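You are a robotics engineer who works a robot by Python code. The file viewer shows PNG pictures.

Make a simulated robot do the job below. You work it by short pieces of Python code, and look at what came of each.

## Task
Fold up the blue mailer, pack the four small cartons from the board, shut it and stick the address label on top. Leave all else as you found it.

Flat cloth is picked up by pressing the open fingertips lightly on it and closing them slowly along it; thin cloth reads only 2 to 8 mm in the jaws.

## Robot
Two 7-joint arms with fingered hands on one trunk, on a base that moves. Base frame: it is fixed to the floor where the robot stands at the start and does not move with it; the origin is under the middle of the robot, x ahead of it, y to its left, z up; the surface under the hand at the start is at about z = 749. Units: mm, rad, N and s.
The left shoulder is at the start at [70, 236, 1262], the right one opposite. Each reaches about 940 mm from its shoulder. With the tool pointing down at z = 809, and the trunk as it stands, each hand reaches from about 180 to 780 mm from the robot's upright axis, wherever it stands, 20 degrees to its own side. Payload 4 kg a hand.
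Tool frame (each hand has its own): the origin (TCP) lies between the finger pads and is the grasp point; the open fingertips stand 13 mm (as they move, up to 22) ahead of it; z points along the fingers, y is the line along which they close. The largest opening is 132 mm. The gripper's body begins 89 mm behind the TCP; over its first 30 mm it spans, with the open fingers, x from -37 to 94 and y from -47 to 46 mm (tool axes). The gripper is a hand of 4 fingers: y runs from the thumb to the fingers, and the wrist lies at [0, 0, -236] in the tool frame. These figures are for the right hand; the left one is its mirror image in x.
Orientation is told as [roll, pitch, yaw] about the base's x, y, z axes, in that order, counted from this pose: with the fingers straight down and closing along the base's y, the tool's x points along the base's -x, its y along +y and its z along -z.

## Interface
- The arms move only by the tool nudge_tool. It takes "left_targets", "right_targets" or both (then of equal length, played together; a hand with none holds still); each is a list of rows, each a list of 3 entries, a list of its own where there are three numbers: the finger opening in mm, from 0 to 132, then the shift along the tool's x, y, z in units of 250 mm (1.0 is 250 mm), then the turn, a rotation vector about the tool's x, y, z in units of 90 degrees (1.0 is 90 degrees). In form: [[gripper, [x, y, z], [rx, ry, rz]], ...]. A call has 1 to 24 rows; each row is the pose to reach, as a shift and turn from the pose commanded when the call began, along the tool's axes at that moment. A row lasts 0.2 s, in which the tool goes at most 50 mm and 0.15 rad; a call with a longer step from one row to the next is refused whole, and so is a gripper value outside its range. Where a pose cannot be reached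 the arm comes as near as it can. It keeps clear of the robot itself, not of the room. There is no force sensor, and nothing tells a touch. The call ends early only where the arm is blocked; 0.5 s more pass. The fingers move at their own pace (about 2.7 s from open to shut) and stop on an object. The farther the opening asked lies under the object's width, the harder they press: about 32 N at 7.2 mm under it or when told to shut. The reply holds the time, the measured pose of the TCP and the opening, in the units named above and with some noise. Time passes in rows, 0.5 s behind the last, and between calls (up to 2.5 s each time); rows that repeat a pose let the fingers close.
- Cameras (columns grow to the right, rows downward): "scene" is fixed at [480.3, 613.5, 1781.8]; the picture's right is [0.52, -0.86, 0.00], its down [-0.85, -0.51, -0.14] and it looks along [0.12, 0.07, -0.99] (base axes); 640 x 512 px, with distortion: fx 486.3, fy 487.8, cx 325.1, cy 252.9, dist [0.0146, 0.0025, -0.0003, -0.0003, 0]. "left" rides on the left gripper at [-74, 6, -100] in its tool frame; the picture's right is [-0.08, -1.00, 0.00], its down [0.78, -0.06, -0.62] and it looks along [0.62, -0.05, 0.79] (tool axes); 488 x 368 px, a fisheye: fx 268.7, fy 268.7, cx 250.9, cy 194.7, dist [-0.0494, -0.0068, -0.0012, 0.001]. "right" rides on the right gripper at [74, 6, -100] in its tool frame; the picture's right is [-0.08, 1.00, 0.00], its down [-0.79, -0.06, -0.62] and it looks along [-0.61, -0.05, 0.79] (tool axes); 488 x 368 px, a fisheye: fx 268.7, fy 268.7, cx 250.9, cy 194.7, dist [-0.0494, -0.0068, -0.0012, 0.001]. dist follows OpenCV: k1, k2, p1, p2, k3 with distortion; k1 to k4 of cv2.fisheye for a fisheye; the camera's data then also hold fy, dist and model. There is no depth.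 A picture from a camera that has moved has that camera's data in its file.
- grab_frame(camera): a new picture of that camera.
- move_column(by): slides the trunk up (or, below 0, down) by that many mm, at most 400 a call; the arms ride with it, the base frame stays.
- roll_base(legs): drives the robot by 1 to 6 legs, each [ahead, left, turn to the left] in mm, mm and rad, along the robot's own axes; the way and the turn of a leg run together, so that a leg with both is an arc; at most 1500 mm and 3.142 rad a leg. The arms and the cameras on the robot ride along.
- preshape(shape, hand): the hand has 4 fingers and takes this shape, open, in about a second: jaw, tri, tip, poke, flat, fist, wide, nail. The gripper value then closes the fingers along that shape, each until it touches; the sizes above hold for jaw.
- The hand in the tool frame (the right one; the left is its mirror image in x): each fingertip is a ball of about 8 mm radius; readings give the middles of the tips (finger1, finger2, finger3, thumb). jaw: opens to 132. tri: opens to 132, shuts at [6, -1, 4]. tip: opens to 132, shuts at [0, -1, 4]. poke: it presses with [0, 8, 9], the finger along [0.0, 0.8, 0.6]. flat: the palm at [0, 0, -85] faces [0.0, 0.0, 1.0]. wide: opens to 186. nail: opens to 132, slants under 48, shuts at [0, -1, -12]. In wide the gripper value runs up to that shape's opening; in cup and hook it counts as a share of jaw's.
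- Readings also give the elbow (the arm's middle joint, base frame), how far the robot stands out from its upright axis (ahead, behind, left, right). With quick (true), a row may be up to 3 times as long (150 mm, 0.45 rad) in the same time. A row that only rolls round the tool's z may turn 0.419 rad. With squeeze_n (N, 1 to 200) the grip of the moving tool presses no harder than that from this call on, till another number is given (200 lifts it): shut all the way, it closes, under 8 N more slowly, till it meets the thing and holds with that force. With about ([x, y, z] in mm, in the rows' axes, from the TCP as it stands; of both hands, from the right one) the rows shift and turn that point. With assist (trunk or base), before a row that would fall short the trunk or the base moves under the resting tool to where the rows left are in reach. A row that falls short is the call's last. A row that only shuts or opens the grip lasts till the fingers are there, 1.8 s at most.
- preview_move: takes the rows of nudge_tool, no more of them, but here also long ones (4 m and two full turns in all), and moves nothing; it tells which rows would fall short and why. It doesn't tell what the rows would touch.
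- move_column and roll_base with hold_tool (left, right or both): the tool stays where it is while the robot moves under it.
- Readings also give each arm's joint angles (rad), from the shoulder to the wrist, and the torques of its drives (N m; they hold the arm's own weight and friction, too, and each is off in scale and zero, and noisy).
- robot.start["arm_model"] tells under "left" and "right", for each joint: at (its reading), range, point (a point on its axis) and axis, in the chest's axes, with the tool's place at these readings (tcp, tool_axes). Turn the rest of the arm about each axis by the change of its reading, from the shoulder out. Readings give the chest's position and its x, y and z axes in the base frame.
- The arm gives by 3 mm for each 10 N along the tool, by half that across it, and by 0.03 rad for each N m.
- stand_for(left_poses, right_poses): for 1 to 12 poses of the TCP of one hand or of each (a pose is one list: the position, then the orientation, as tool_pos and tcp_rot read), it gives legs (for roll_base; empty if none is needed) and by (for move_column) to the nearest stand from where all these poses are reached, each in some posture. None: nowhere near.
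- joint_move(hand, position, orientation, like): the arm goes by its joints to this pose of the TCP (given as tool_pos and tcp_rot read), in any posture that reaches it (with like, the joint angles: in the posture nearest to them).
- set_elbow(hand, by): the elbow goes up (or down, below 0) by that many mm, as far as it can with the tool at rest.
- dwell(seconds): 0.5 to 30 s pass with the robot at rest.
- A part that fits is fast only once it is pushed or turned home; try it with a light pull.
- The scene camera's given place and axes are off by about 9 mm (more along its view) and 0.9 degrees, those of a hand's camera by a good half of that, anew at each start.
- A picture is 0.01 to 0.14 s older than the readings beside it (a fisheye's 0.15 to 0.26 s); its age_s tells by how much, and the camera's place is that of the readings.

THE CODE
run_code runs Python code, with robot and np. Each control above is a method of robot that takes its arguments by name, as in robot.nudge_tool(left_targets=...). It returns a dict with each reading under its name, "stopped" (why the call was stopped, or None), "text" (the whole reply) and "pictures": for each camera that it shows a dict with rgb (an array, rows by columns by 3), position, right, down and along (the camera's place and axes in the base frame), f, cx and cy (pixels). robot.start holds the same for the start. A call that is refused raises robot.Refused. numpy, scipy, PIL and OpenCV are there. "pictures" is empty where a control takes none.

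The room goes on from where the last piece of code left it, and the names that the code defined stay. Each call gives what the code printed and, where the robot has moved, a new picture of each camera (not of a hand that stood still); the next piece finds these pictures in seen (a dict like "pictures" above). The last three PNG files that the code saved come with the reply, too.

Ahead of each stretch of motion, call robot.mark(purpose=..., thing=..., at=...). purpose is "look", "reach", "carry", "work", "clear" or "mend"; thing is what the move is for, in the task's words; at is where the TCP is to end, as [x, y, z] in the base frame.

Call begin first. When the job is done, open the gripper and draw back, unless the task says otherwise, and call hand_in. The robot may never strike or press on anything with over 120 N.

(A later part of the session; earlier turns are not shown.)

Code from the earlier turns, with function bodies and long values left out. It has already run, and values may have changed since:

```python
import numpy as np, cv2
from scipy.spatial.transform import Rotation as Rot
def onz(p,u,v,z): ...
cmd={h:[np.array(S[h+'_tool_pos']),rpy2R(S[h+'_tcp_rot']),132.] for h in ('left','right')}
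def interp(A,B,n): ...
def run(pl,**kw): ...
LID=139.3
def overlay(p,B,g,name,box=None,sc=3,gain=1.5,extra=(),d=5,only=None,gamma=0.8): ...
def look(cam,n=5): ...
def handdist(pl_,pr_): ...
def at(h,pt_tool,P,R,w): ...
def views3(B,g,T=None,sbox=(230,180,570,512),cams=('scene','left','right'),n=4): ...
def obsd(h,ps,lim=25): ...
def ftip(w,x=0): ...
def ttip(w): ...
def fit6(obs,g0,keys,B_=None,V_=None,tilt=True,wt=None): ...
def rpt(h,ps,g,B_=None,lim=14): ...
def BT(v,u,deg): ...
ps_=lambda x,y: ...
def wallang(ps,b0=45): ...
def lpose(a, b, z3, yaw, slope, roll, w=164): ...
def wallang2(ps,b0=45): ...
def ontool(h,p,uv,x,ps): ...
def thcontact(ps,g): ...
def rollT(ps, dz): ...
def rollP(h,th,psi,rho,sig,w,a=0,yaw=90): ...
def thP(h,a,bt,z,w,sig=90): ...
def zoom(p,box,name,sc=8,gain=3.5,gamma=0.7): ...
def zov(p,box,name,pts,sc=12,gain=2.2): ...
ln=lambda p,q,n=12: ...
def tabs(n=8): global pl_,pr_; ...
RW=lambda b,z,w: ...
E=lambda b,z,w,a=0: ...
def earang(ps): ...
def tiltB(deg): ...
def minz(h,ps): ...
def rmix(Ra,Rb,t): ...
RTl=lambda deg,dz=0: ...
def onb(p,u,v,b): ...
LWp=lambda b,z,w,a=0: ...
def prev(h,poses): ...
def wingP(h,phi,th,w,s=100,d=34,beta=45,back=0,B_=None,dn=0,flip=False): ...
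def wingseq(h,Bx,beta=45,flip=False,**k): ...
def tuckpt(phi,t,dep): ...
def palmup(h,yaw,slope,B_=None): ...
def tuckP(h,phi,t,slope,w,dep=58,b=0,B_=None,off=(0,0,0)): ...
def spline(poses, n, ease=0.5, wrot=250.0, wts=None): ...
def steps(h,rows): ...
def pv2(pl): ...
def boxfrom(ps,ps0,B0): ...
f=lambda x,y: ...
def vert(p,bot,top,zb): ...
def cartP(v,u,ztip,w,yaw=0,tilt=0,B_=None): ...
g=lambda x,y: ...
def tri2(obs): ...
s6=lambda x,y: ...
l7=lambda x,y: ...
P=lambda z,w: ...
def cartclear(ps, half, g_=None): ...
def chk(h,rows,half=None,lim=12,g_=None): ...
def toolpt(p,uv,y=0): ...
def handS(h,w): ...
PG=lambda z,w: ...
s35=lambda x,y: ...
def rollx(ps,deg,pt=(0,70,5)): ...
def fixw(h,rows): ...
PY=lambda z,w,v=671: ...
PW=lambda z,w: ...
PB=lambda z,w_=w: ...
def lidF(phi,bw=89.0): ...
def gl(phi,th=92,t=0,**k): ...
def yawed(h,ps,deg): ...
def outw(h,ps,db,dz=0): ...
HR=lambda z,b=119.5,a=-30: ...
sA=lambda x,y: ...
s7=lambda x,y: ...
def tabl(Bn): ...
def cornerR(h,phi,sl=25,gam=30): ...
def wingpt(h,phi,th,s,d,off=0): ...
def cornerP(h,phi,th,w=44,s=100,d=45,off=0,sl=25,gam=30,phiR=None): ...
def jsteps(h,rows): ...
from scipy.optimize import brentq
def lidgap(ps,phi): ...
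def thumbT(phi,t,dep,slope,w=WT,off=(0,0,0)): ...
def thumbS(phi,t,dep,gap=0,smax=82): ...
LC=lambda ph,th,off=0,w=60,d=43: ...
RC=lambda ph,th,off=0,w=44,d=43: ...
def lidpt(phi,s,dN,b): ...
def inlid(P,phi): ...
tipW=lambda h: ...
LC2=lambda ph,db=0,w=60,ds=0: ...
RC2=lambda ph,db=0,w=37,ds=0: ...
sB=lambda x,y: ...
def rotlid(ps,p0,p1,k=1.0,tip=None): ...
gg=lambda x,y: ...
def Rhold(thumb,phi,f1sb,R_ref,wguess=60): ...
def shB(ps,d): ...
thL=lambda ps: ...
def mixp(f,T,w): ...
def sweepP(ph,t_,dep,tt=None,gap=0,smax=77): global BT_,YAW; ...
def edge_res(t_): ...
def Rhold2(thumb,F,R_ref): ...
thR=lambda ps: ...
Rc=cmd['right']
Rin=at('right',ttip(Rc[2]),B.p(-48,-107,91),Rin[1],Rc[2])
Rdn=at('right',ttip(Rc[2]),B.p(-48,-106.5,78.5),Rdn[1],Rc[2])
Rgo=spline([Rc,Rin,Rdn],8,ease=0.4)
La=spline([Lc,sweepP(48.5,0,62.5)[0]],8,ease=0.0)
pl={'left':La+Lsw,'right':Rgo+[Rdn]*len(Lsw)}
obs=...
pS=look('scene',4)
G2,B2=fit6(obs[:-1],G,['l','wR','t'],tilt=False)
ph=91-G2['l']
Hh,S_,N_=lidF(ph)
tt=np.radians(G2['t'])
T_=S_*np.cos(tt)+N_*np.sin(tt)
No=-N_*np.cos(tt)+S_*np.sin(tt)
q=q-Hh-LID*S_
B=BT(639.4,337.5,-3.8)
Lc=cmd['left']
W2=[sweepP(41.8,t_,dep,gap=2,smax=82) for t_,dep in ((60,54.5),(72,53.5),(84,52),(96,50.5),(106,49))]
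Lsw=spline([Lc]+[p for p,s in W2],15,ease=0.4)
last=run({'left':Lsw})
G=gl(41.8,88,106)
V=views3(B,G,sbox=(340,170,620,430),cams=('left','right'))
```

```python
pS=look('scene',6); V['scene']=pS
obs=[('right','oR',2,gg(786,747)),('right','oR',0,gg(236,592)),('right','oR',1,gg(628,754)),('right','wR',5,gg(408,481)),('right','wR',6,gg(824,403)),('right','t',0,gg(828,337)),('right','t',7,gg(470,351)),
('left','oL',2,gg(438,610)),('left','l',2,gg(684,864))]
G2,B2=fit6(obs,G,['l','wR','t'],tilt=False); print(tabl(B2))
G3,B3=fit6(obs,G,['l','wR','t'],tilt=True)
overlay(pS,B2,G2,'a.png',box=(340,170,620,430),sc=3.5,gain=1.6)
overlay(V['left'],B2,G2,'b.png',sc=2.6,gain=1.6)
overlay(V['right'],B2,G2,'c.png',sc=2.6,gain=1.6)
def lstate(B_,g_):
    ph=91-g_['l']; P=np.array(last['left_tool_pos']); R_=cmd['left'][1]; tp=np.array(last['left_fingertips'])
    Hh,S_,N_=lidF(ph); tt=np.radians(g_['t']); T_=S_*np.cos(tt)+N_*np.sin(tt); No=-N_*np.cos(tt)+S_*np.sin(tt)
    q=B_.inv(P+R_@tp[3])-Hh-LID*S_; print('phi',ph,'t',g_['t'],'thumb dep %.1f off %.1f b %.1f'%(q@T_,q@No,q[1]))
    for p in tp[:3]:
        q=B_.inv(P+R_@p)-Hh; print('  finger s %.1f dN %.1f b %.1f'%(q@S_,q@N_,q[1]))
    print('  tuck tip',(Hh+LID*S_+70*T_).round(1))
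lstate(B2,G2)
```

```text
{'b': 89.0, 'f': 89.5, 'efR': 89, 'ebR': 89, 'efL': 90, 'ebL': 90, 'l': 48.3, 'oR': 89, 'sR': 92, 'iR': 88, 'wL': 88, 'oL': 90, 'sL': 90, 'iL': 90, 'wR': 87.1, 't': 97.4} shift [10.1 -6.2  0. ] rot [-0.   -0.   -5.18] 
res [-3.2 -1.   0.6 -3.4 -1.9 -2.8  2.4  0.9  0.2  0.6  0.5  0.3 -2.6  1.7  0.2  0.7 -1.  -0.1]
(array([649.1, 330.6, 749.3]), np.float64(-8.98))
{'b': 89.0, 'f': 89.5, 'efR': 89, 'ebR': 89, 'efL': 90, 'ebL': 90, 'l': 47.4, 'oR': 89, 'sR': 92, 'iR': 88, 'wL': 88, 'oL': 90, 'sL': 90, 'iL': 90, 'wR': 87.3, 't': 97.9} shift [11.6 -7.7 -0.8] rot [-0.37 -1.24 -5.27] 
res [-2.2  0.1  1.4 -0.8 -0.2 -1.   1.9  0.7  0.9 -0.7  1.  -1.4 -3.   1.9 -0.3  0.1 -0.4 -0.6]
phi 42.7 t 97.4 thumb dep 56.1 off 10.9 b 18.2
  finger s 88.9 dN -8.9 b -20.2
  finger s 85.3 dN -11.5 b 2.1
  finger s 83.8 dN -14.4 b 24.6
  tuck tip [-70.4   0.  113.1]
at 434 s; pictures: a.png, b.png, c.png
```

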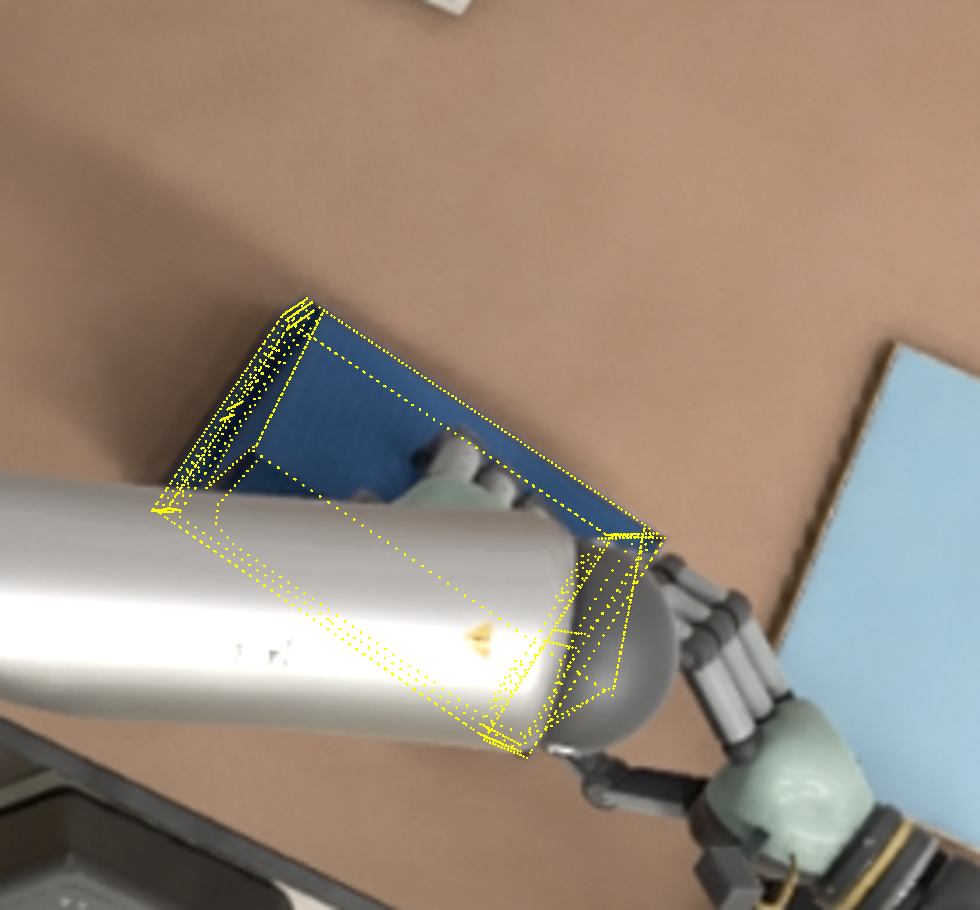

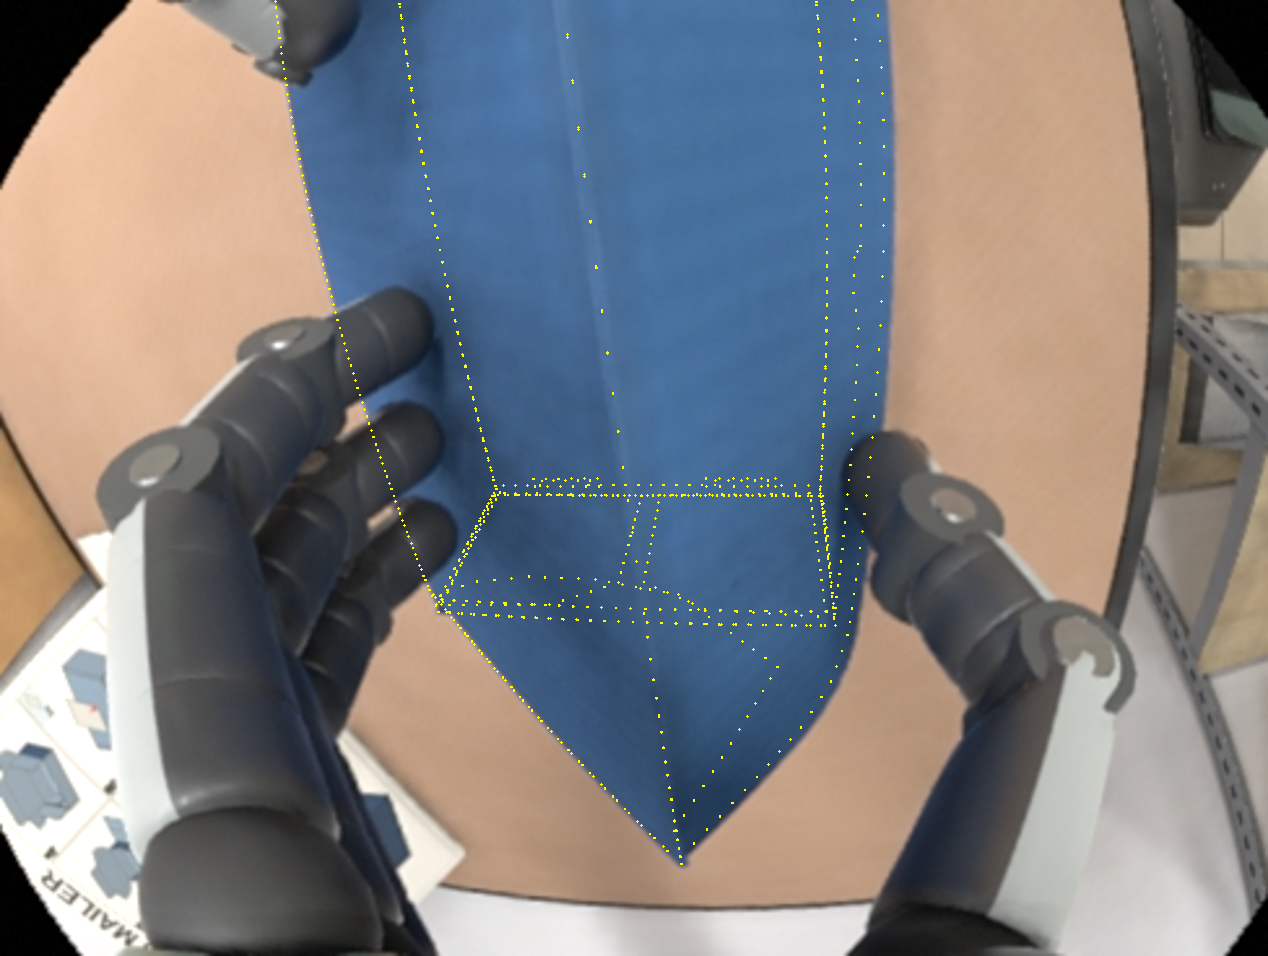

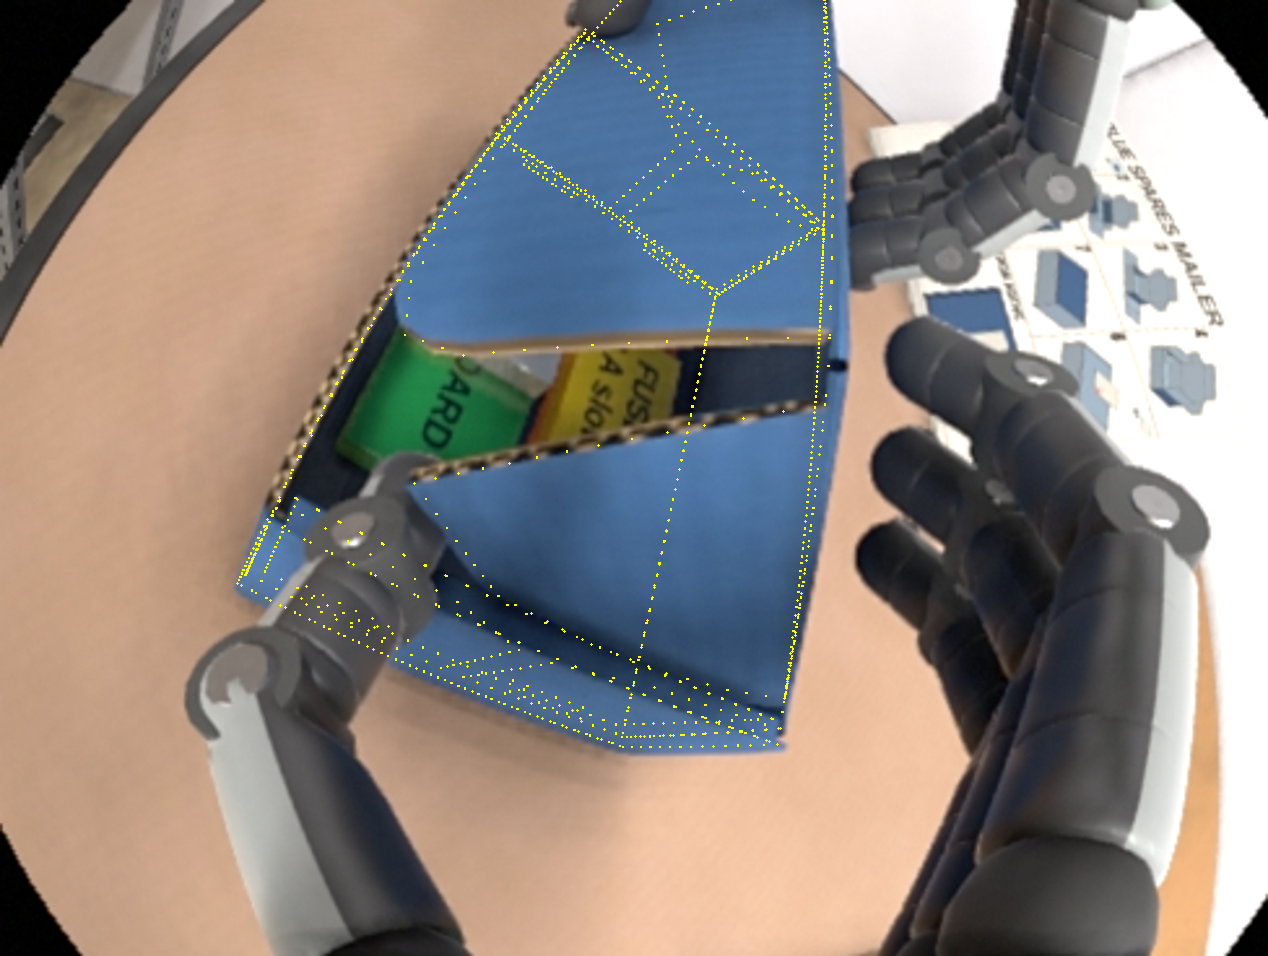

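```python
B=BT(649.6,330.2,-9.0); G=gl(42.7,88,97.4)
Lc=cmd['left']; Pact=np.array(last['left_tool_pos']); tpL=np.array(last['left_fingertips'])
Tn=B.inv(Pact+Lc[1]@tpL[3]); Fn_=B.inv(Pact+Lc[1]@tpL[0]); print(Tn.round(1),Fn_.round(1),inlid(B.p(Fn_),42.7).round(1))
def Lrig(ph,t_,dep,dN,off=10.9):
    Hh,S_,N_=lidF(ph); tt=np.radians(t_); T_=S_*np.cos(tt)+N_*np.sin(tt); No=-N_*np.cos(tt)+S_*np.sin(tt)
    T=Hh+LID*S_+dep*T_+off*No; T[1]=Tn[1]
    Q=lambda a:Rot.from_rotvec([0,a,0]).as_matrix()
    a=brentq(lambda a:(T+Q(a)@(Fn_-Tn)-Hh)@N_-dN,-0.5,0.5)
    F=T+Q(a)@(Fn_-Tn); Qw=B.R@Q(a)@B.R.T
    return (B.p(T)+Qw@(Lc[0]-B.p(Tn)),Qw@Lc[1],Lc[2]),np.degrees(a),(F-Hh)@S_
for st in ((42.7,97.4,56,-8.9),(42,99,56,-7),(42,105,55,-6.8),(42,111,54,-6.8),(36,111,54,-8.9),(31,111,54,-8.9),(27,110,50,-8.9),(24,107,46,-8.9)):
    ps,a,s=Lrig(*st); print(st,'rot %.1f s %.1f'%(a,s),B.inv(ps[0]).round(1),(B.R.T@ps[1][:,2]).round(2),handdist(ps,cmd['right']),rpt('left',ps,gl(st[0],88,st[1]),lim=10))
```

```text
[-71.9  18.6 130.8] [ 12.5 -19.9 142.6] [ 89.3  -8.5 -19.9]
(42.7, 97.4, 56, -8.9) rot 0.1 s 88.8 [-26.9  12.  139.2] [ 0.14 -0.02 -0.99] ('f1', 'f1tip', 41) f1tip/l:-1 thtip/t:2
(42, 99, 56, -7) rot 1.3 s 85.0 [-26.3  12.  135.4] [ 0.11 -0.02 -0.99] ('f1', 'f1tip', 41) f1tip/l:-3 thtip/t:2
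(42, 105, 55, -6.8) rot 2.6 s 77.9 [-21.2  12.  131.4] [ 0.09 -0.02 -1.  ] ('f1', 'f1tip', 43) f1tip/l:-3 thtip/t:2
(42, 111, 54, -6.8) rot 4.2 s 70.7 [-15.9  12.  127.7] [ 0.07 -0.02 -1.  ] ('f1', 'f1tip', 45) f1tip/l:-3 thtip/t:3
(36, 111, 54, -8.9) rot -3.9 s 72.9 [-21.2  12.  119.8] [ 0.2  -0.02 -0.98] ('f1', 'f1tip', 41) f1tip/l:-1 thtip/t:3
(31, 111, 54, -8.9) rot -8.9 s 72.9 [-24.7  12.  111.4] [ 0.29 -0.02 -0.96] ('f1', 'f1tip', 39) f1tip/l:-1 thtip/t:3 thtip/f:9
(27, 110, 50, -8.9) rot -9.4 s 71.5 [-26.3  12.  106.3] [ 0.3  -0.02 -0.95] ('f1', 'f1tip', 38) f1tip/l:-1 thtip/t:3 thtip/f:3
(24, 107, 46, -8.9) rot -9.2 s 72.1 [-28.9  12.  103.5] [ 0.29 -0.02 -0.96] ('f1', 'f1tip', 38) f1tip/l:-1 thtip/f:1 thtip/t:3
at 434 s; pictures: none, as the robot has not moved
```

```python
W3=[Lrig(*st)[0] for st in ((42,98,55.5,-6.8),(42,104,54.5,-6.8),(42,110.5,53,-6.8))]
Lsw=spline([Lc]+W3,9,ease=0.3); assert pv2({'left':Lsw})
last=run({'left':Lsw})
G=gl(42,88,110); V=views3(B,G,sbox=(340,170,620,430),cams=('left','right'))
print(last['right_fingertips'],last['left_fingertips'])
```

```text
9 rows {'left': (np.float64(3.4), 0.011)} every row is in reach
t 435.8 stopped None
  >> left joints allow a turn about the tool's z of: [5.76, -0.524]
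  left pos [601.7 399.3 879.6] err [-0.4 -1.2  2.1] rot err [-0.003 -0.001  0.001] w 77.0 elbow [ 445.  634. 1289.] q [ 1.65  0.38 -1.94  1.65 -1.18  0.01  2.5 ]
  right pos [597.4 292.  868.1] err [0.9 1.6 5.8] rot err [ 0.001  0.004 -0.001] w 77.8 elbow [ 415. -188. 1157.] q [ 1.11  0.87 -1.84  1.76 -0.01  0.23  1.74]
[[23.0, 47.4, 5.7], [-0.1, 47.0, 5.5], [-22.3, 45.9, 4.8], [0.1, -48.5, 3.3]] [[-23.1, 47.4, 5.6], [0.0, 46.1, 5.4], [22.7, 45.4, 4.2], [0.4, -48.8, 3.9]]
at 436 s; pictures: scene, left, a.png, b.png
```

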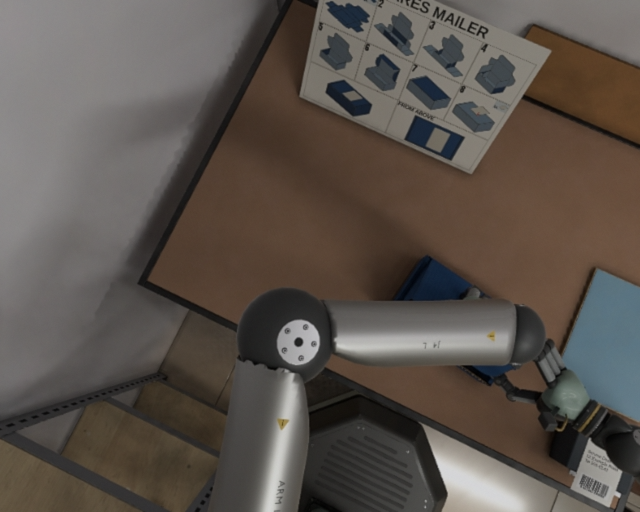

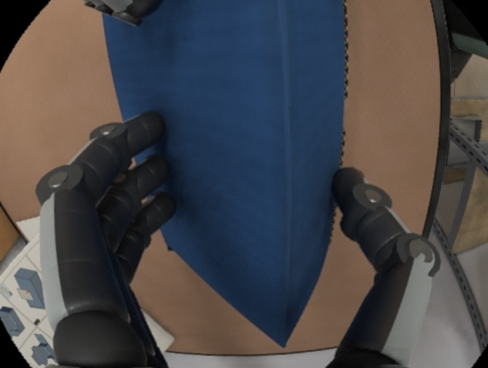

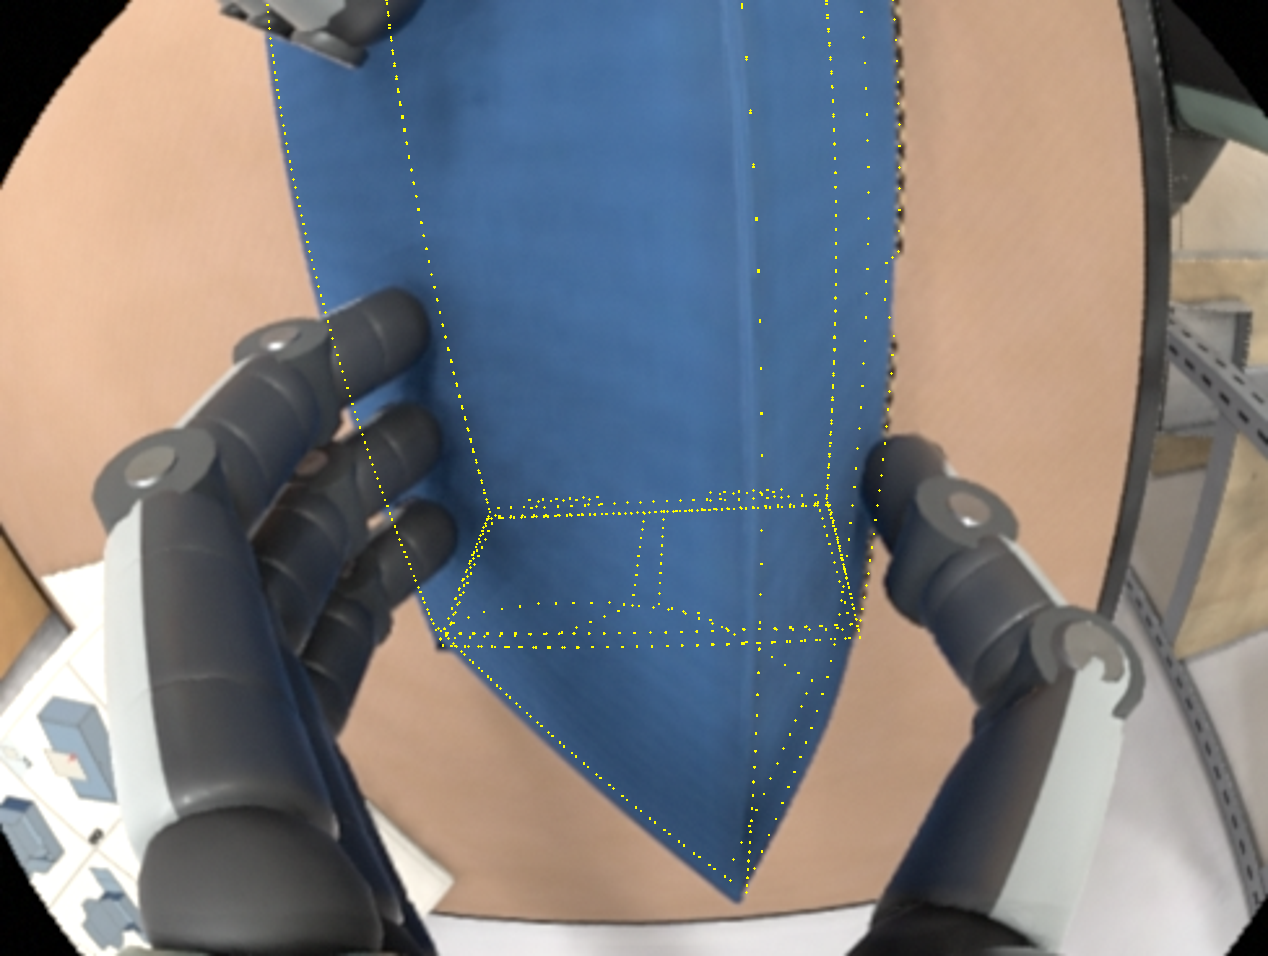

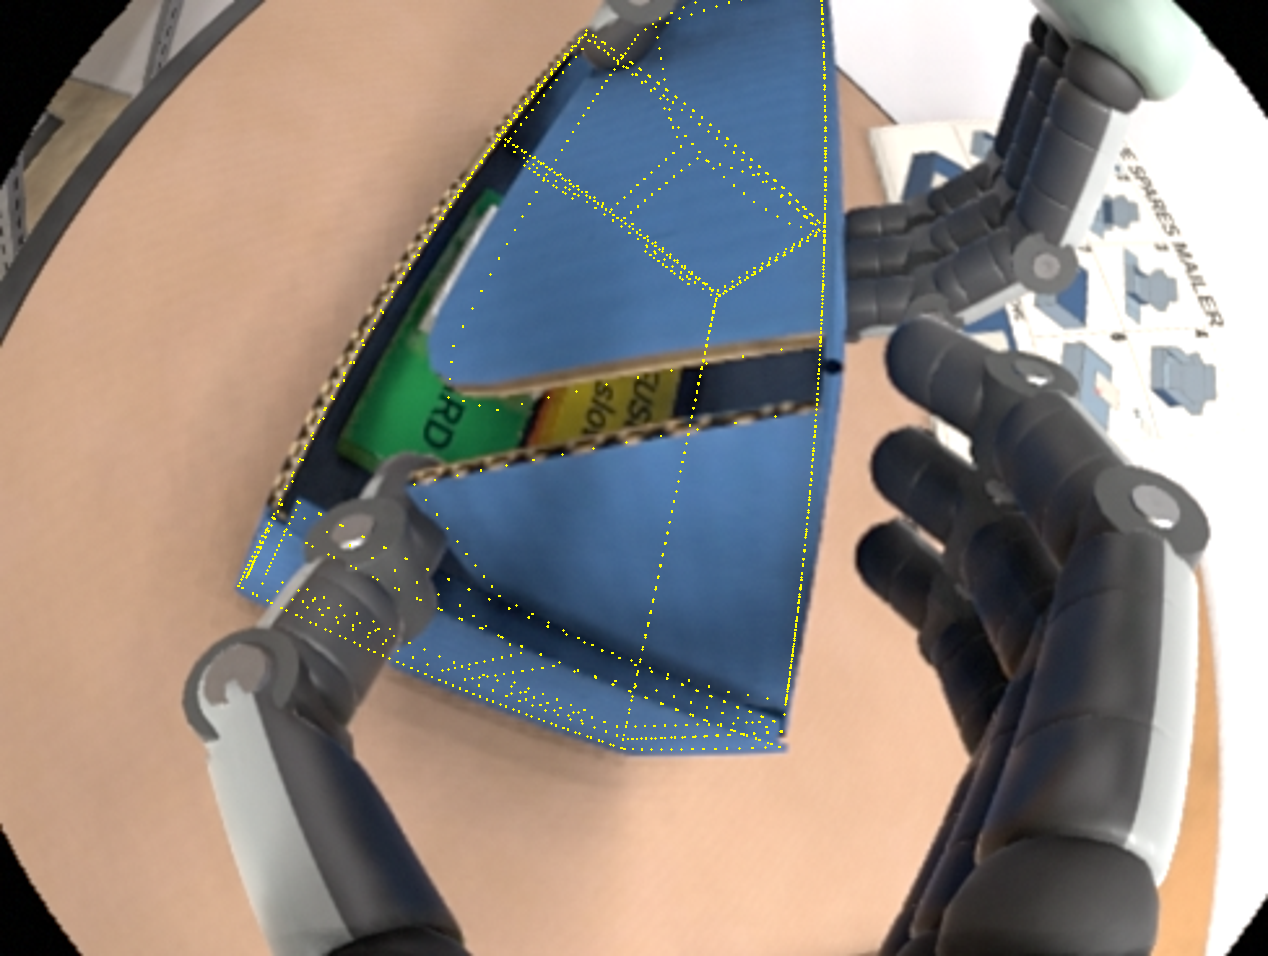

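```python
obs=[('right','oR',2,gg(787,749)),('right','oR',0,gg(236,592)),('right','oR',1,gg(628,754)),('right','wR',5,gg(408,482)),('right','wR',6,gg(818,405)),('right','t',0,gg(820,341)),('right','t',7,gg(500,386)),
('left','oL',2,gg(437,650)),('left','l',2,gg(738,902))]
G2,B2=fit6(obs,G,['l','wR','t'],tilt=False); print(tabl(B2)); lstate(B2,G2)
overlay(V['right'],B2,G2,'a.png',sc=2.6,gain=1.6)
for ph in (34,32,31,30,29):
    for t_ in (106,108,110):
        Hh,S_,N_=lidF(ph); tt=np.radians(t_); print(ph,t_,(Hh+LID*S_+70*(S_*np.cos(tt)+N_*np.sin(tt))).round(1),end=' | ')
    print()
```

```text
{'b': 89.0, 'f': 89.5, 'efR': 89, 'ebR': 89, 'efL': 90, 'ebL': 90, 'l': 48.8, 'oR': 89, 'sR': 92, 'iR': 88, 'wL': 88, 'oL': 90, 'sL': 90, 'iL': 90, 'wR': 86.9, 't': 107.0} shift [0.9 0.6 0. ] rot [-0.   -0.   -0.51] 
res [-3.1 -0.8  1.4 -3.9 -1.5 -1.9  2.7  1.   0.8 -0.2  1.7 -1.2 -3.3  2.9  0.3 -1.7 -0.3 -2.7]
(array([650.6, 330.6, 749.3]), np.float64(-9.51))
phi 42.2 t 107.0 thumb dep 55.8 off 11.6 b 18.1
  finger s 69.1 dN -7.3 b -20.5
  finger s 67.2 dN -8.7 b 2.5
  finger s 65.6 dN -11.3 b 25.1
  tuck tip [-60.6   0.  106. ]
34 106 [-64.7   0.   87.1] | 34 108 [-62.4   0.   86.4] | 34 110 [-60.    0.   85.8] | 
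32 106 [-65.    0.   82.3] | 32 108 [-62.7   0.   81.7] | 32 110 [-60.3   0.   81.1] | 
31 106 [-65.1   0.   79.9] | 31 108 [-62.7   0.   79.3] | 31 110 [-60.4   0.   78.8] | 
30 106 [-65.2   0.   77.5] | 30 108 [-62.8   0.   77. ] | 30 110 [-60.4   0.   76.5] | 
29 106 [-65.2   0.   75.1] | 29 108 [-62.8   0.   74.6] | 29 110 [-60.4   0.   74.2] |
at 436 s; pictures: a.png
```

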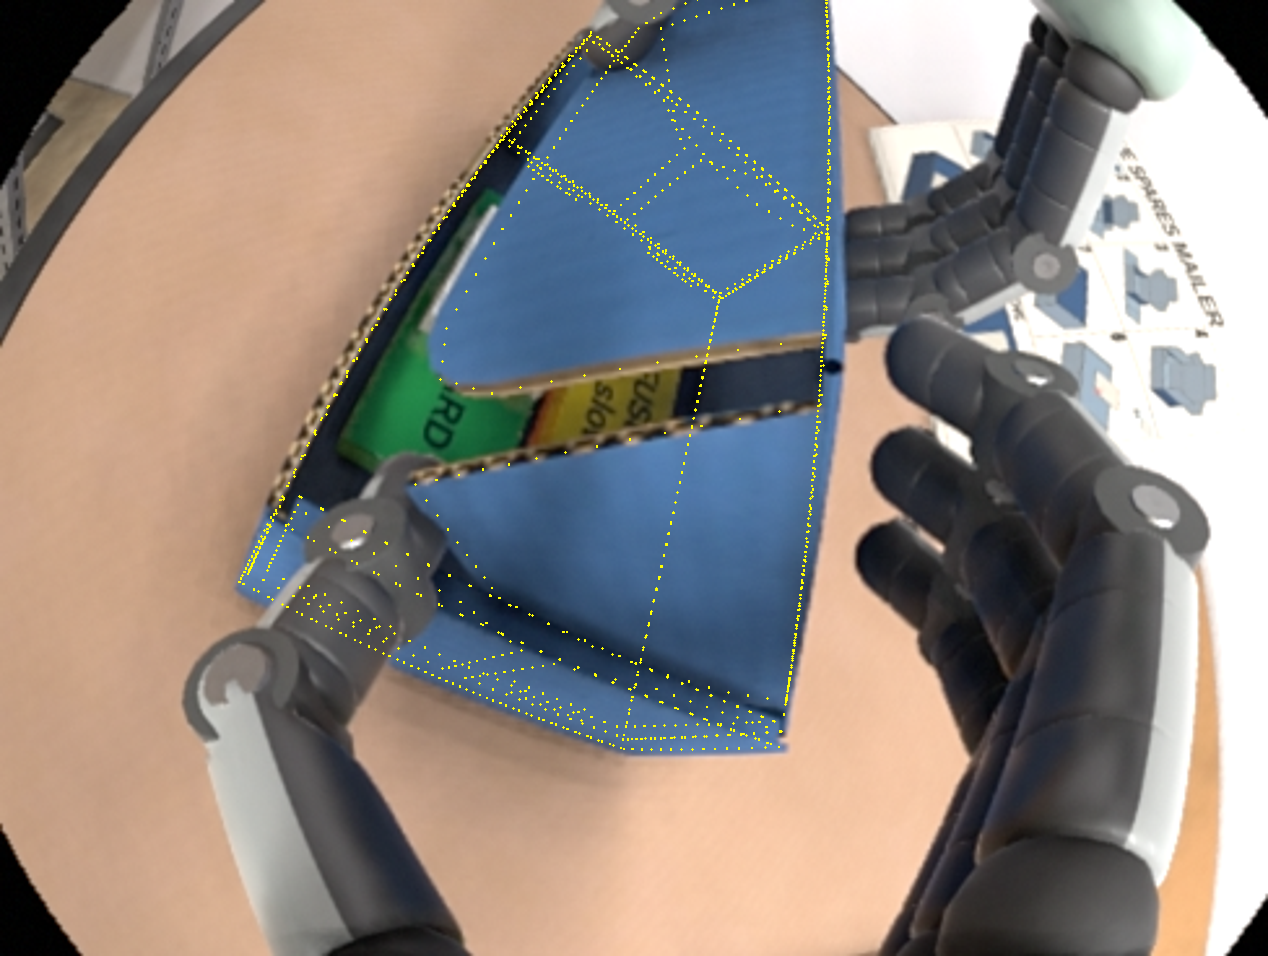

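```python
B=BT(650.3,330.5,-9.3); G=gl(42.2,88,107)
zoom(V['right'],(100,60,220,200),'a.png',7,2.2)
for nm,px in (('green near-left',(338,446)),('green near-left top',(352,450)),('green far',(487,190))):
    print(nm,[(z,B.inv(onz(V['right'],gg(*px),749.3+z)).round(1).tolist()) for z in (2.6,8,14)])
Lc=cmd['left']; Pact=np.array(last['left_tool_pos']); tpL=np.array(last['left_fingertips'])
Tn=B.inv(Pact+Lc[1]@tpL[3]); Fn_=B.inv(Pact+Lc[1]@tpL[0]); print(Tn.round(1),Fn_.round(1),inlid(B.p(Fn_),42.2).round(1))
```

```text
Traceback (most recent call last):
  File "code356", line 5, in <module>
    print(nm,[(z,B.inv(onz(V['right'],gg(*px),749.3+z)).round(1).tolist()) for z in (2.6,8,14)])
                       ~~~^^^^^^^^^^^^^^^^^^^^^^^^^^^^
TypeError: onz() missing 1 required positional argument: 'z'
at 436 s; pictures: a.png
```

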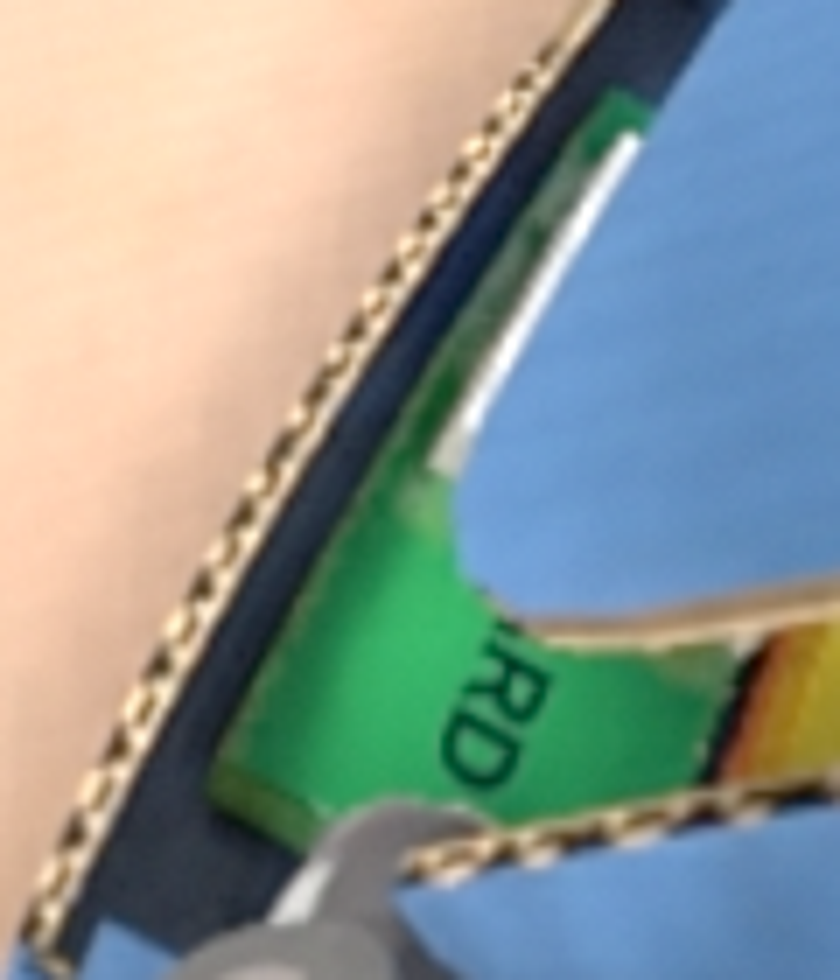

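```python
zz=lambda x,y:np.array([100+x/7-.5,60+y/7-.5])
for nm,px,zs in (('green bottom near',(208,800),(2.6,)),('green top near',(222,760),(10,14)),('green top far',(612,90),(10,14)),('wall top in',(190,670),(76,)),('wall top in far',(600,25),(76,))):
    print(nm,[(z,B.inv(onz(V['right'],*zz(*px),749.3+z)).round(1).tolist()) for z in zs])
Lc=cmd['left']; Pact=np.array(last['left_tool_pos']); tpL=np.array(last['left_fingertips'])
Tn=B.inv(Pact+Lc[1]@tpL[3]); Fn_=B.inv(Pact+Lc[1]@tpL[0]); print(Tn.round(1),Fn_.round(1),inlid(B.p(Fn_),42.2).round(1))
# command-based finger point (unloaded) and thumb
Fc=B.inv(Lc[0]+Lc[1]@np.array(ftip(76,-23))); Tc=B.inv(Lc[0]+Lc[1]@np.array(ttip(76))); print(Fc.round(1),Tc.round(1),inlid(B.p(Fc),42.2).round(1))
```

```text
green bottom near [(2.6, [-61.1, -66.2, 2.6])]
green top near [(10, [-62.1, -64.3, 10.0]), (14, [-62.4, -66.3, 14.0])]
green top far [(10, [-62.4, 68.6, 10.0]), (14, [-62.6, 64.0, 14.0])]
wall top in [(76, [-71.9, -91.3, 76.0])]
wall top in far [(76, [-71.7, 0.0, 76.0])]
[-64.7  18.5 123.8] [ 26.3 -20.4 127.6] [ 69.   -7.4 -20.4]
[ 25.2 -18.8 126.1] [-63.6  19.3 121.6] [ 68.7  -5.6 -18.8]
at 436 s; pictures: none, as the robot has not moved
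```

```python
Hh=lidF(42.2)[0]; Qy=lambda a:Rot.from_rotvec([0,np.radians(a),0]).as_matrix()
Lc0=cmd['left']
def Larc(D,zmin=89.5):
    F=Hh+Qy(-D)@(Fc-Hh); d=Qy(-D)@(Tc-Fc); e=0
    if (F+d)[2]<zmin: e=brentq(lambda e:(F+Qy(e)@d)[2]-zmin,0,60)
    Qw=B.R@Qy(e-D)@B.R.T
    return (B.p(F)+Qw@(Lc0[0]-B.p(Fc)),Qw@Lc0[1],Lc0[2])
for D in (-2.5,0,6,11,12,13,15,18,22,30,42):
    ps=Larc(D); ph=41-D; T=thL(ps)+[-1.1,0,1]; C=Hh+LID*lidF(ph)[1]; v=T-C; r=np.hypot(v[0],v[2]); psi=np.degrees(np.arctan2(v[2],-v[0]))-np.degrees(np.arcsin(min(1,11.6/r)))
    print(D,'phi',ph,'thumb',thL(ps).round(1),'t %.1f dep %.1f'%(ph-psi,np.sqrt(r*r-11.6**2)),'tip',(C+70*np.array([-np.cos(np.radians(psi)),0,np.sin(np.radians(psi))])).round(1),(B.R.T@ps[1][:,2]).round(2))
Rc=cmd['right']; print('R thumb',thR(Rc).round(1))
R1=shB(Rc,(0,-1,8)); R2=shB(Rc,(-3,-26,12)); R3=shB(Rc,(-5,-36,13))
for ps in (R1,R2,R3): print(thR(ps).round(),rpt('right',ps,gl(43.5,88,107),lim=8),'|',rpt('right',ps,gl(27,88,105),lim=12),obsd('right',ps,40),handdist(Larc(15),ps))
```

```text
-2.5 phi 43.5 thumb [-61.5  19.3 127.5] t 107.5 dep 53.7 tip [-59.3   0.  108.8] [ 0.01 -0.02 -1.  ]
0 phi 41 thumb [-63.6  19.3 121.6] t 107.5 dep 53.6 tip [-60.6   0.  103. ] [ 0.05 -0.02 -1.  ]
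6 phi 35 thumb [-67.7  19.3 107.2] t 107.6 dep 53.4 tip [-62.7   0.   88.9] [ 0.15 -0.02 -0.99]
11 phi 30 thumb [-69.9  19.3  94.8] t 107.6 dep 53.3 tip [-63.2   0.   77.1] [ 0.24 -0.02 -0.97]
12 phi 29 thumb [-70.2  19.3  92.4] t 107.7 dep 53.3 tip [-63.2   0.   74.7] [ 0.26 -0.02 -0.97]
13 phi 28 thumb [-70.5  19.3  89.9] t 107.7 dep 53.3 tip [-63.1   0.   72.3] [ 0.27 -0.02 -0.96]
15 phi 26 thumb [-72.2  19.3  89.5] t 105.4 dep 49.3 tip [-65.7   0.   68.1] [ 0.26 -0.02 -0.97]
18 phi 23 thumb [-74.8  19.3  89.5] t 101.3 dep 43.0 tip [-70.    0.   61.7] [ 0.22 -0.02 -0.98]
22 phi 19 thumb [-77.8  19.3  89.5] t 95.0 dep 34.5 tip [-76.3   0.   53.2] [ 0.17 -0.02 -0.98]
30 phi 11 thumb [-82.3  19.3  89.5] t 73.9 dep 19.3 tip [-96.2   0.   40. ] [ 0.07 -0.02 -1.  ]
42 phi -1 thumb [-84.9  19.3  89.5] t -16.0 dep 22.9 tip [-134.5    0.    91.5] [-0.09 -0.02 -1.  ]
R thumb [ -48.4 -106.1   78.5]
[ -48. -107.   86.] th/wR:1 th/iR:3 th/sR:3 th/oR:4 th/efR:5 f1tip/l:8 | thtip/wR:-8 th/iR:3 th/sR:3 th/oR:4 th/efR:5 thtip/t:6  ('f1', 'f1tip', 39)
[ -51. -132.   90.]  | thtip/oR:10 thtip/sR:10  ('cam', 'f1tip', 54)
[ -53. -142.   92.]  |   ('cam', 'f1tip', 58)
at 436 s; pictures: none, as the robot has not moved
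```

```python
Rgo=interp(tuple(Rc),R1,3)+spline([R1,R2,R3],6,ease=0.5)
Lgo=[Larc(D) for D in (-1,-2,-2.5,-2.5,-2.5,-2.5,-2.5,-2,-0.5,1.5,3.7,5.8,7.4,8.2)]
Rgo=Rgo+[R3]*(len(Lgo)-len(Rgo))
for i,(D,ps) in enumerate(zip((-1,-2,-2.5,-2.5,-2.5,-2.5,-2.5,-2,-0.5,1.5),Rgo)): print(i,thR(ps).round(),rpt('right',ps,gl(max(41-D,42.2) if i<6 else 41-D,88,107),lim=5))
pl={'left':Lgo,'right':Rgo}; assert pv2(pl)
robot.mark(purpose='work',thing='lid of the blue mailer',at=Lgo[-1][0].round().tolist())
last=run(pl)
G=gl(32.8,88,107); V=views3(B,G,sbox=(340,170,620,430),cams=('left','right'))
print(last['right_fingertips'],last['left_fingertips'])
```

```text
0 [ -48. -106.   81.] th/iR:-2 th/sR:-2 th/oR:-1 th/efR:0 th/wR:2
1 [ -48. -107.   84.] th/iR:0 th/sR:0 th/oR:2 th/wR:2 th/efR:3
2 [ -48. -107.   87.] th/wR:1 th/iR:3 th/sR:3 th/oR:4
3 [ -49. -111.   87.] thtip/wR:1 thtip/iR:3 thtip/sR:3 th/oR:4
4 [ -49. -117.   88.] thtip/wR:3 thtip/sR:4 thtip/oR:4 thtip/iR:4
5 [ -50. -125.   90.] 
6 [ -51. -132.   90.] 
7 [ -52. -138.   91.] 
8 [ -53. -142.   92.] 
9 [ -53. -142.   92.] 
14 rows {'left': (np.float64(4.0), 0.038), 'right': (np.float64(7.3), 0.0)} every row is in reach
t 439.2 stopped None
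  >> left joints allow a turn about the tool's z of: [5.76, -0.524]
  >> right joints allow a turn about the tool's z of: [1.396, -4.887]
  left pos [596.7 399.7 865.4] err [ 1.1 -1.3  1.1] rot err [-0.006 -0.     0.002] w 75.1 elbow [ 436.  658. 1274.] q [ 1.62  0.44 -1.96  1.8  -1.1  -0.2   2.56]
  right pos [588.  255.5 875.3] err [-0.9  0.6  0. ] rot err [-0.     0.    -0.003] w 78.3 elbow [ 391. -215. 1169.] q [ 1.11  0.97 -1.84  1.83 -0.03  0.27  1.72]
[[23.0, 47.4, 5.7], [-0.1, 47.0, 5.5], [-22.3, 45.9, 4.8], [-0.5, -49.4, 4.2]] [[-23.1, 47.4, 5.6], [0.0, 46.1, 5.4], [22.7, 45.4, 4.2], [0.0, -46.5, 2.8]]
at 439 s; pictures: scene, right, left, a.png, b.png
```

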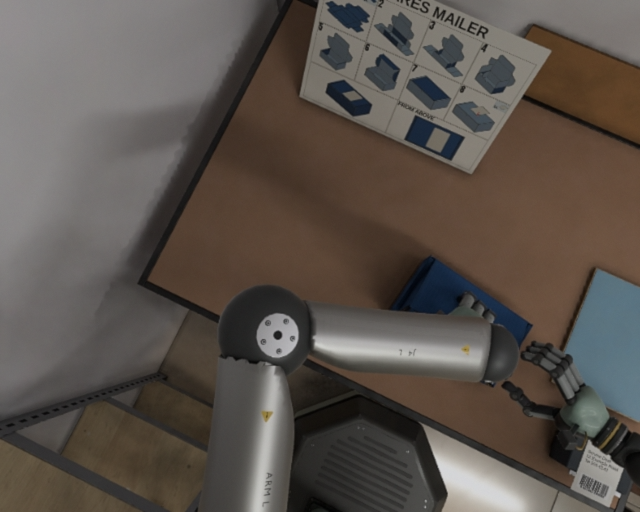

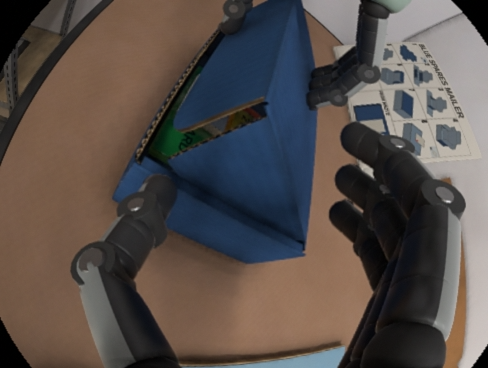

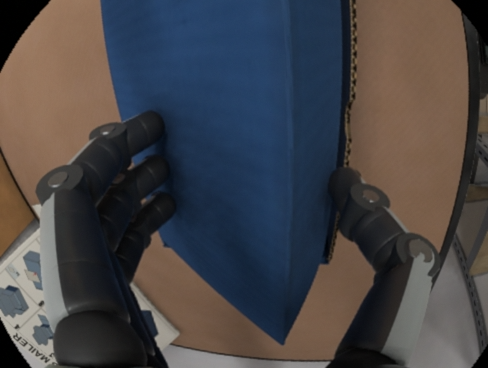

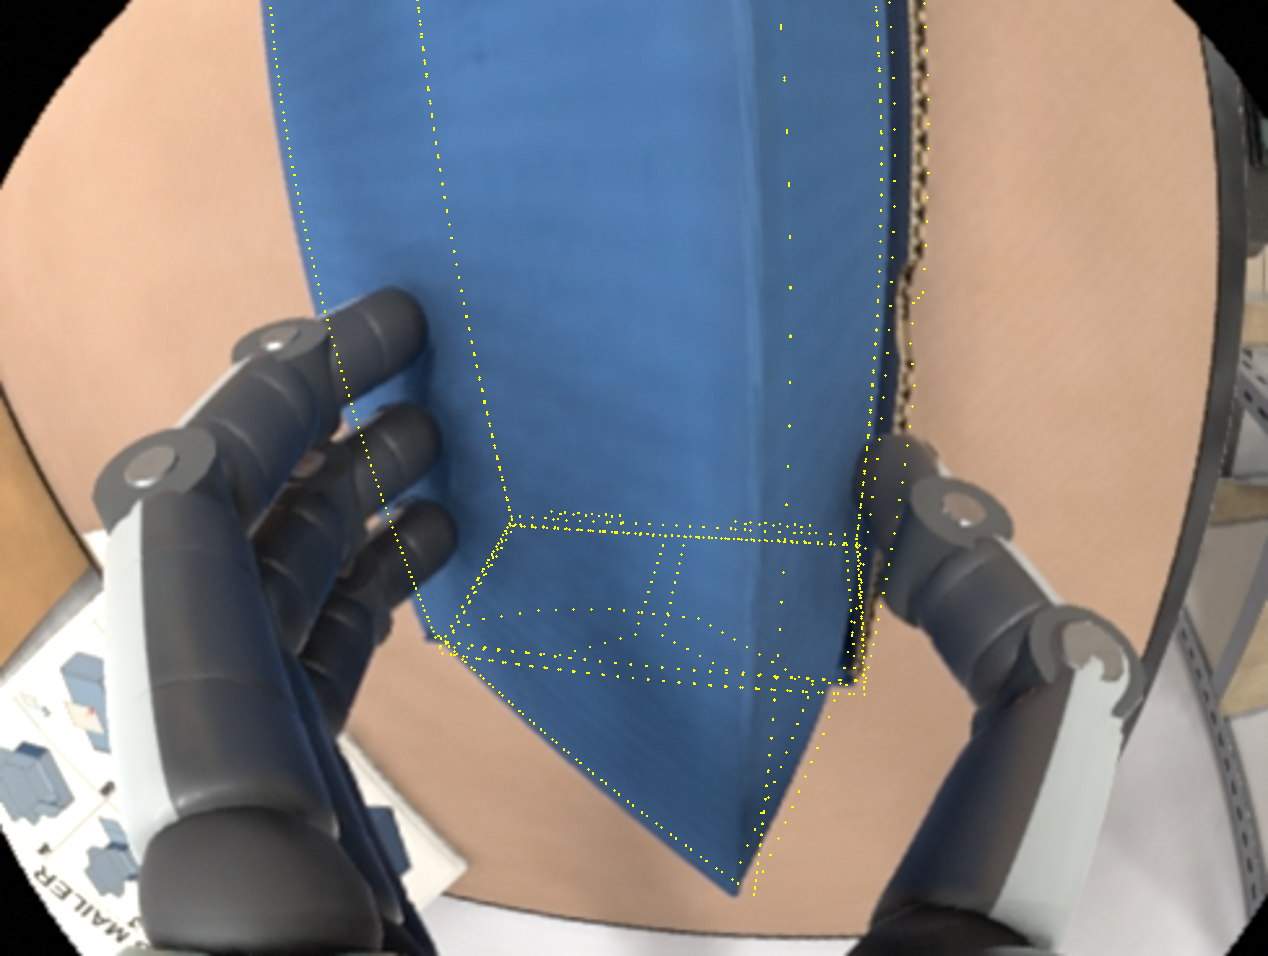

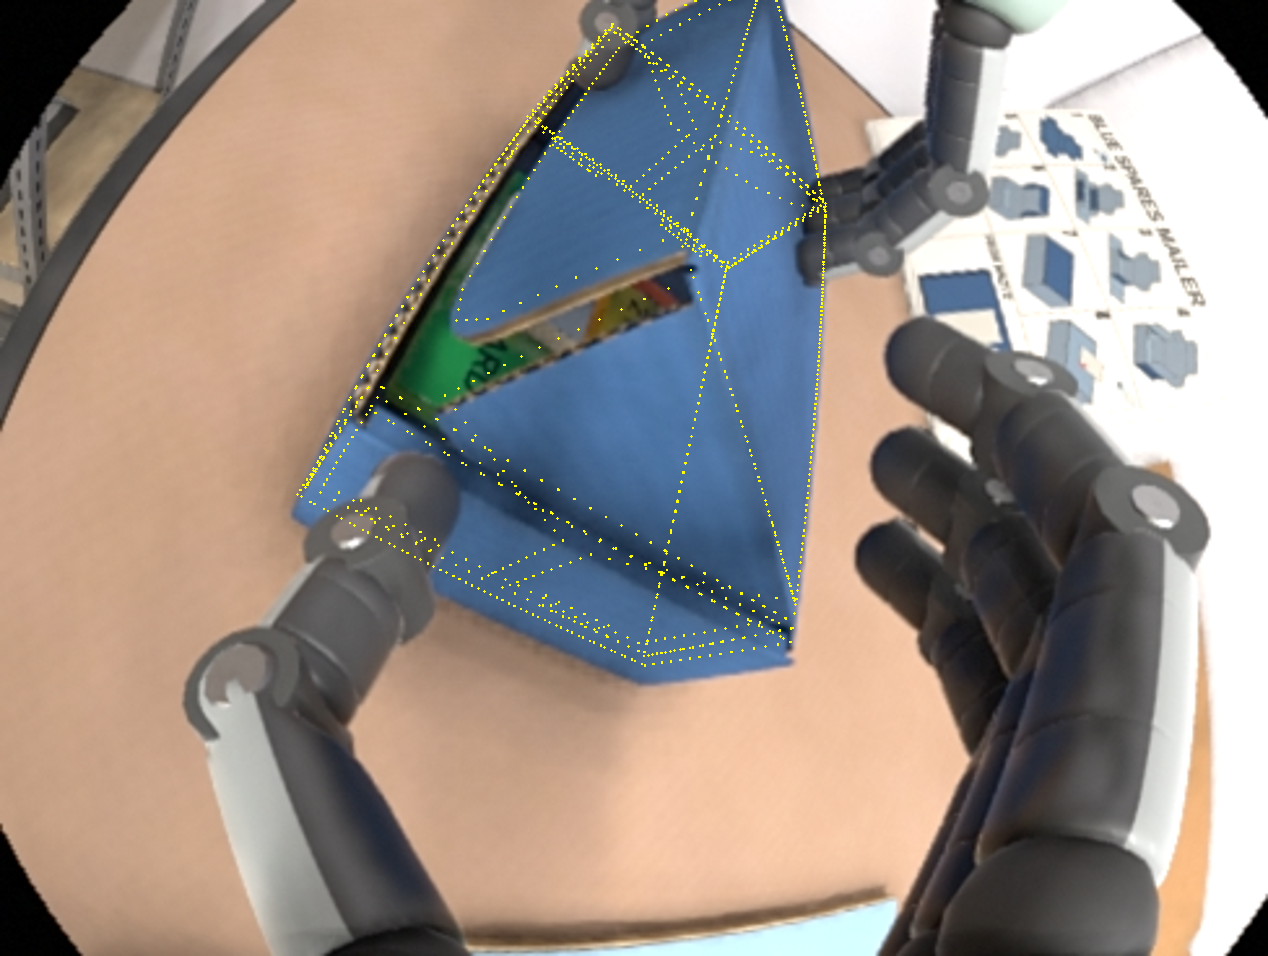

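```python
obs=[('right','oR',2,gg(795,662)),('right','oR',0,gg(293,514)),('right','oR',1,gg(643,685)),('right','wR',6,gg(692,300)),('right','t',0,gg(686,258)),
('left','oL',2,gg(426,639)),('left','oL',3,gg(858,685)),('left','l',2,gg(736,896))]
G2,B2=fit6(obs,G,['l'],tilt=False); print(tabl(B2)); lstate(B2,G2)
Ds=[9.3,10.6,12,13.3,14.7,16.3,18.3,20.7,23.4,26.3,29.3,32.3,35.2,38,40.4,42.4,44,45]
Lgo=[Larc(D) for D in Ds]
assert abs(B.inv(B2.o)[0])<3 and pv2({'left':Lgo})
jsteps('left',Lgo[::4])
last=run({'left':Lgo})
B=BT(*tabl(B2)[0][:2],tabl(B2)[1]); G=gl(-1,88,90); V=views3(B,G,sbox=(340,170,620,430),cams=('left','right'))
print(last['left_fingertips'],last['left_joint torques'])
```

```text
{'b': 89.0, 'f': 89.5, 'efR': 89, 'ebR': 89, 'efL': 90, 'ebL': 90, 'l': 58.0, 'oR': 89, 'sR': 92, 'iR': 88, 'wL': 88, 'oL': 90, 'sL': 90, 'iL': 90, 'wR': 88, 't': 107} shift [ 2.2 -6.3  0. ] rot [ 0.  -0.  -0.7] 
res [-2.2  0.8  0.1 -1.4 -0.1 -0.8  1.1  1.1  1.1 -1.5  0.7 -0.3 -0.9 -0.5  1.1 -3.6]
(array([651.5, 323.9, 749.3]), np.float64(-10.0))
phi 33.0 t 107 thumb dep 52.2 off 10.5 b 23.3
  finger s 68.5 dN -7.7 b -13.9
  finger s 66.7 dN -9.1 b 9.2
  finger s 65.3 dN -11.5 b 31.7
  tuck tip [-63.7   0.   84.4]
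18 rows {'left': (np.float64(2.5), 0.039)} every row is in reach
0 [ 1.61  0.45 -1.96  1.8  -1.08 -0.23  2.55] e0.000 dq0.03 elb [ 492.  614. 1276.]
1 [ 1.6   0.47 -1.98  1.84 -1.05 -0.31  2.56] e0.000 dq0.08 elb [ 490.  620. 1271.]
2 [ 1.59  0.44 -1.97  1.77 -1.09 -0.18  2.54] e0.000 dq0.13 elb [ 494.  609. 1270.]
3 [ 1.58  0.37 -1.97  1.62 -1.15  0.    2.48] e0.000 dq0.19 elb [ 501.  589. 1266.]
4 [ 1.57  0.31 -1.98  1.47 -1.2   0.15  2.4 ] e0.000 dq0.15 elb [ 507.  566. 1261.]
t 443.1 stopped None
  >> left joints allow a turn about the tool's z of: [5.585, -0.698]
  left pos [586.  401.4 844.5] err [ 4.5 -0.6  7.6] rot err [ 0.008 -0.025 -0.005] w 75.4 elbow [ 456.  612. 1265.] q [ 1.58  0.3  -1.97  1.48 -1.22  0.13  2.42]
  right pos [588.4 255.1 876.3] err [-0.5  0.2  1. ] rot err [ 0.001  0.002 -0.004] w 78.3 elbow [ 391. -215. 1169.] q [ 1.11  0.97 -1.84  1.82 -0.03  0.27  1.72]
[[-23.0, 44.8, 4.5], [-0.4, 44.7, 4.8], [23.4, 46.3, 4.0], [0.2, -47.9, 3.8]] [17.09, 0.63, 3.58, 1.18, -0.14, 0.9, -0.01]
at 443 s; pictures: scene, left, a.png, b.png
```

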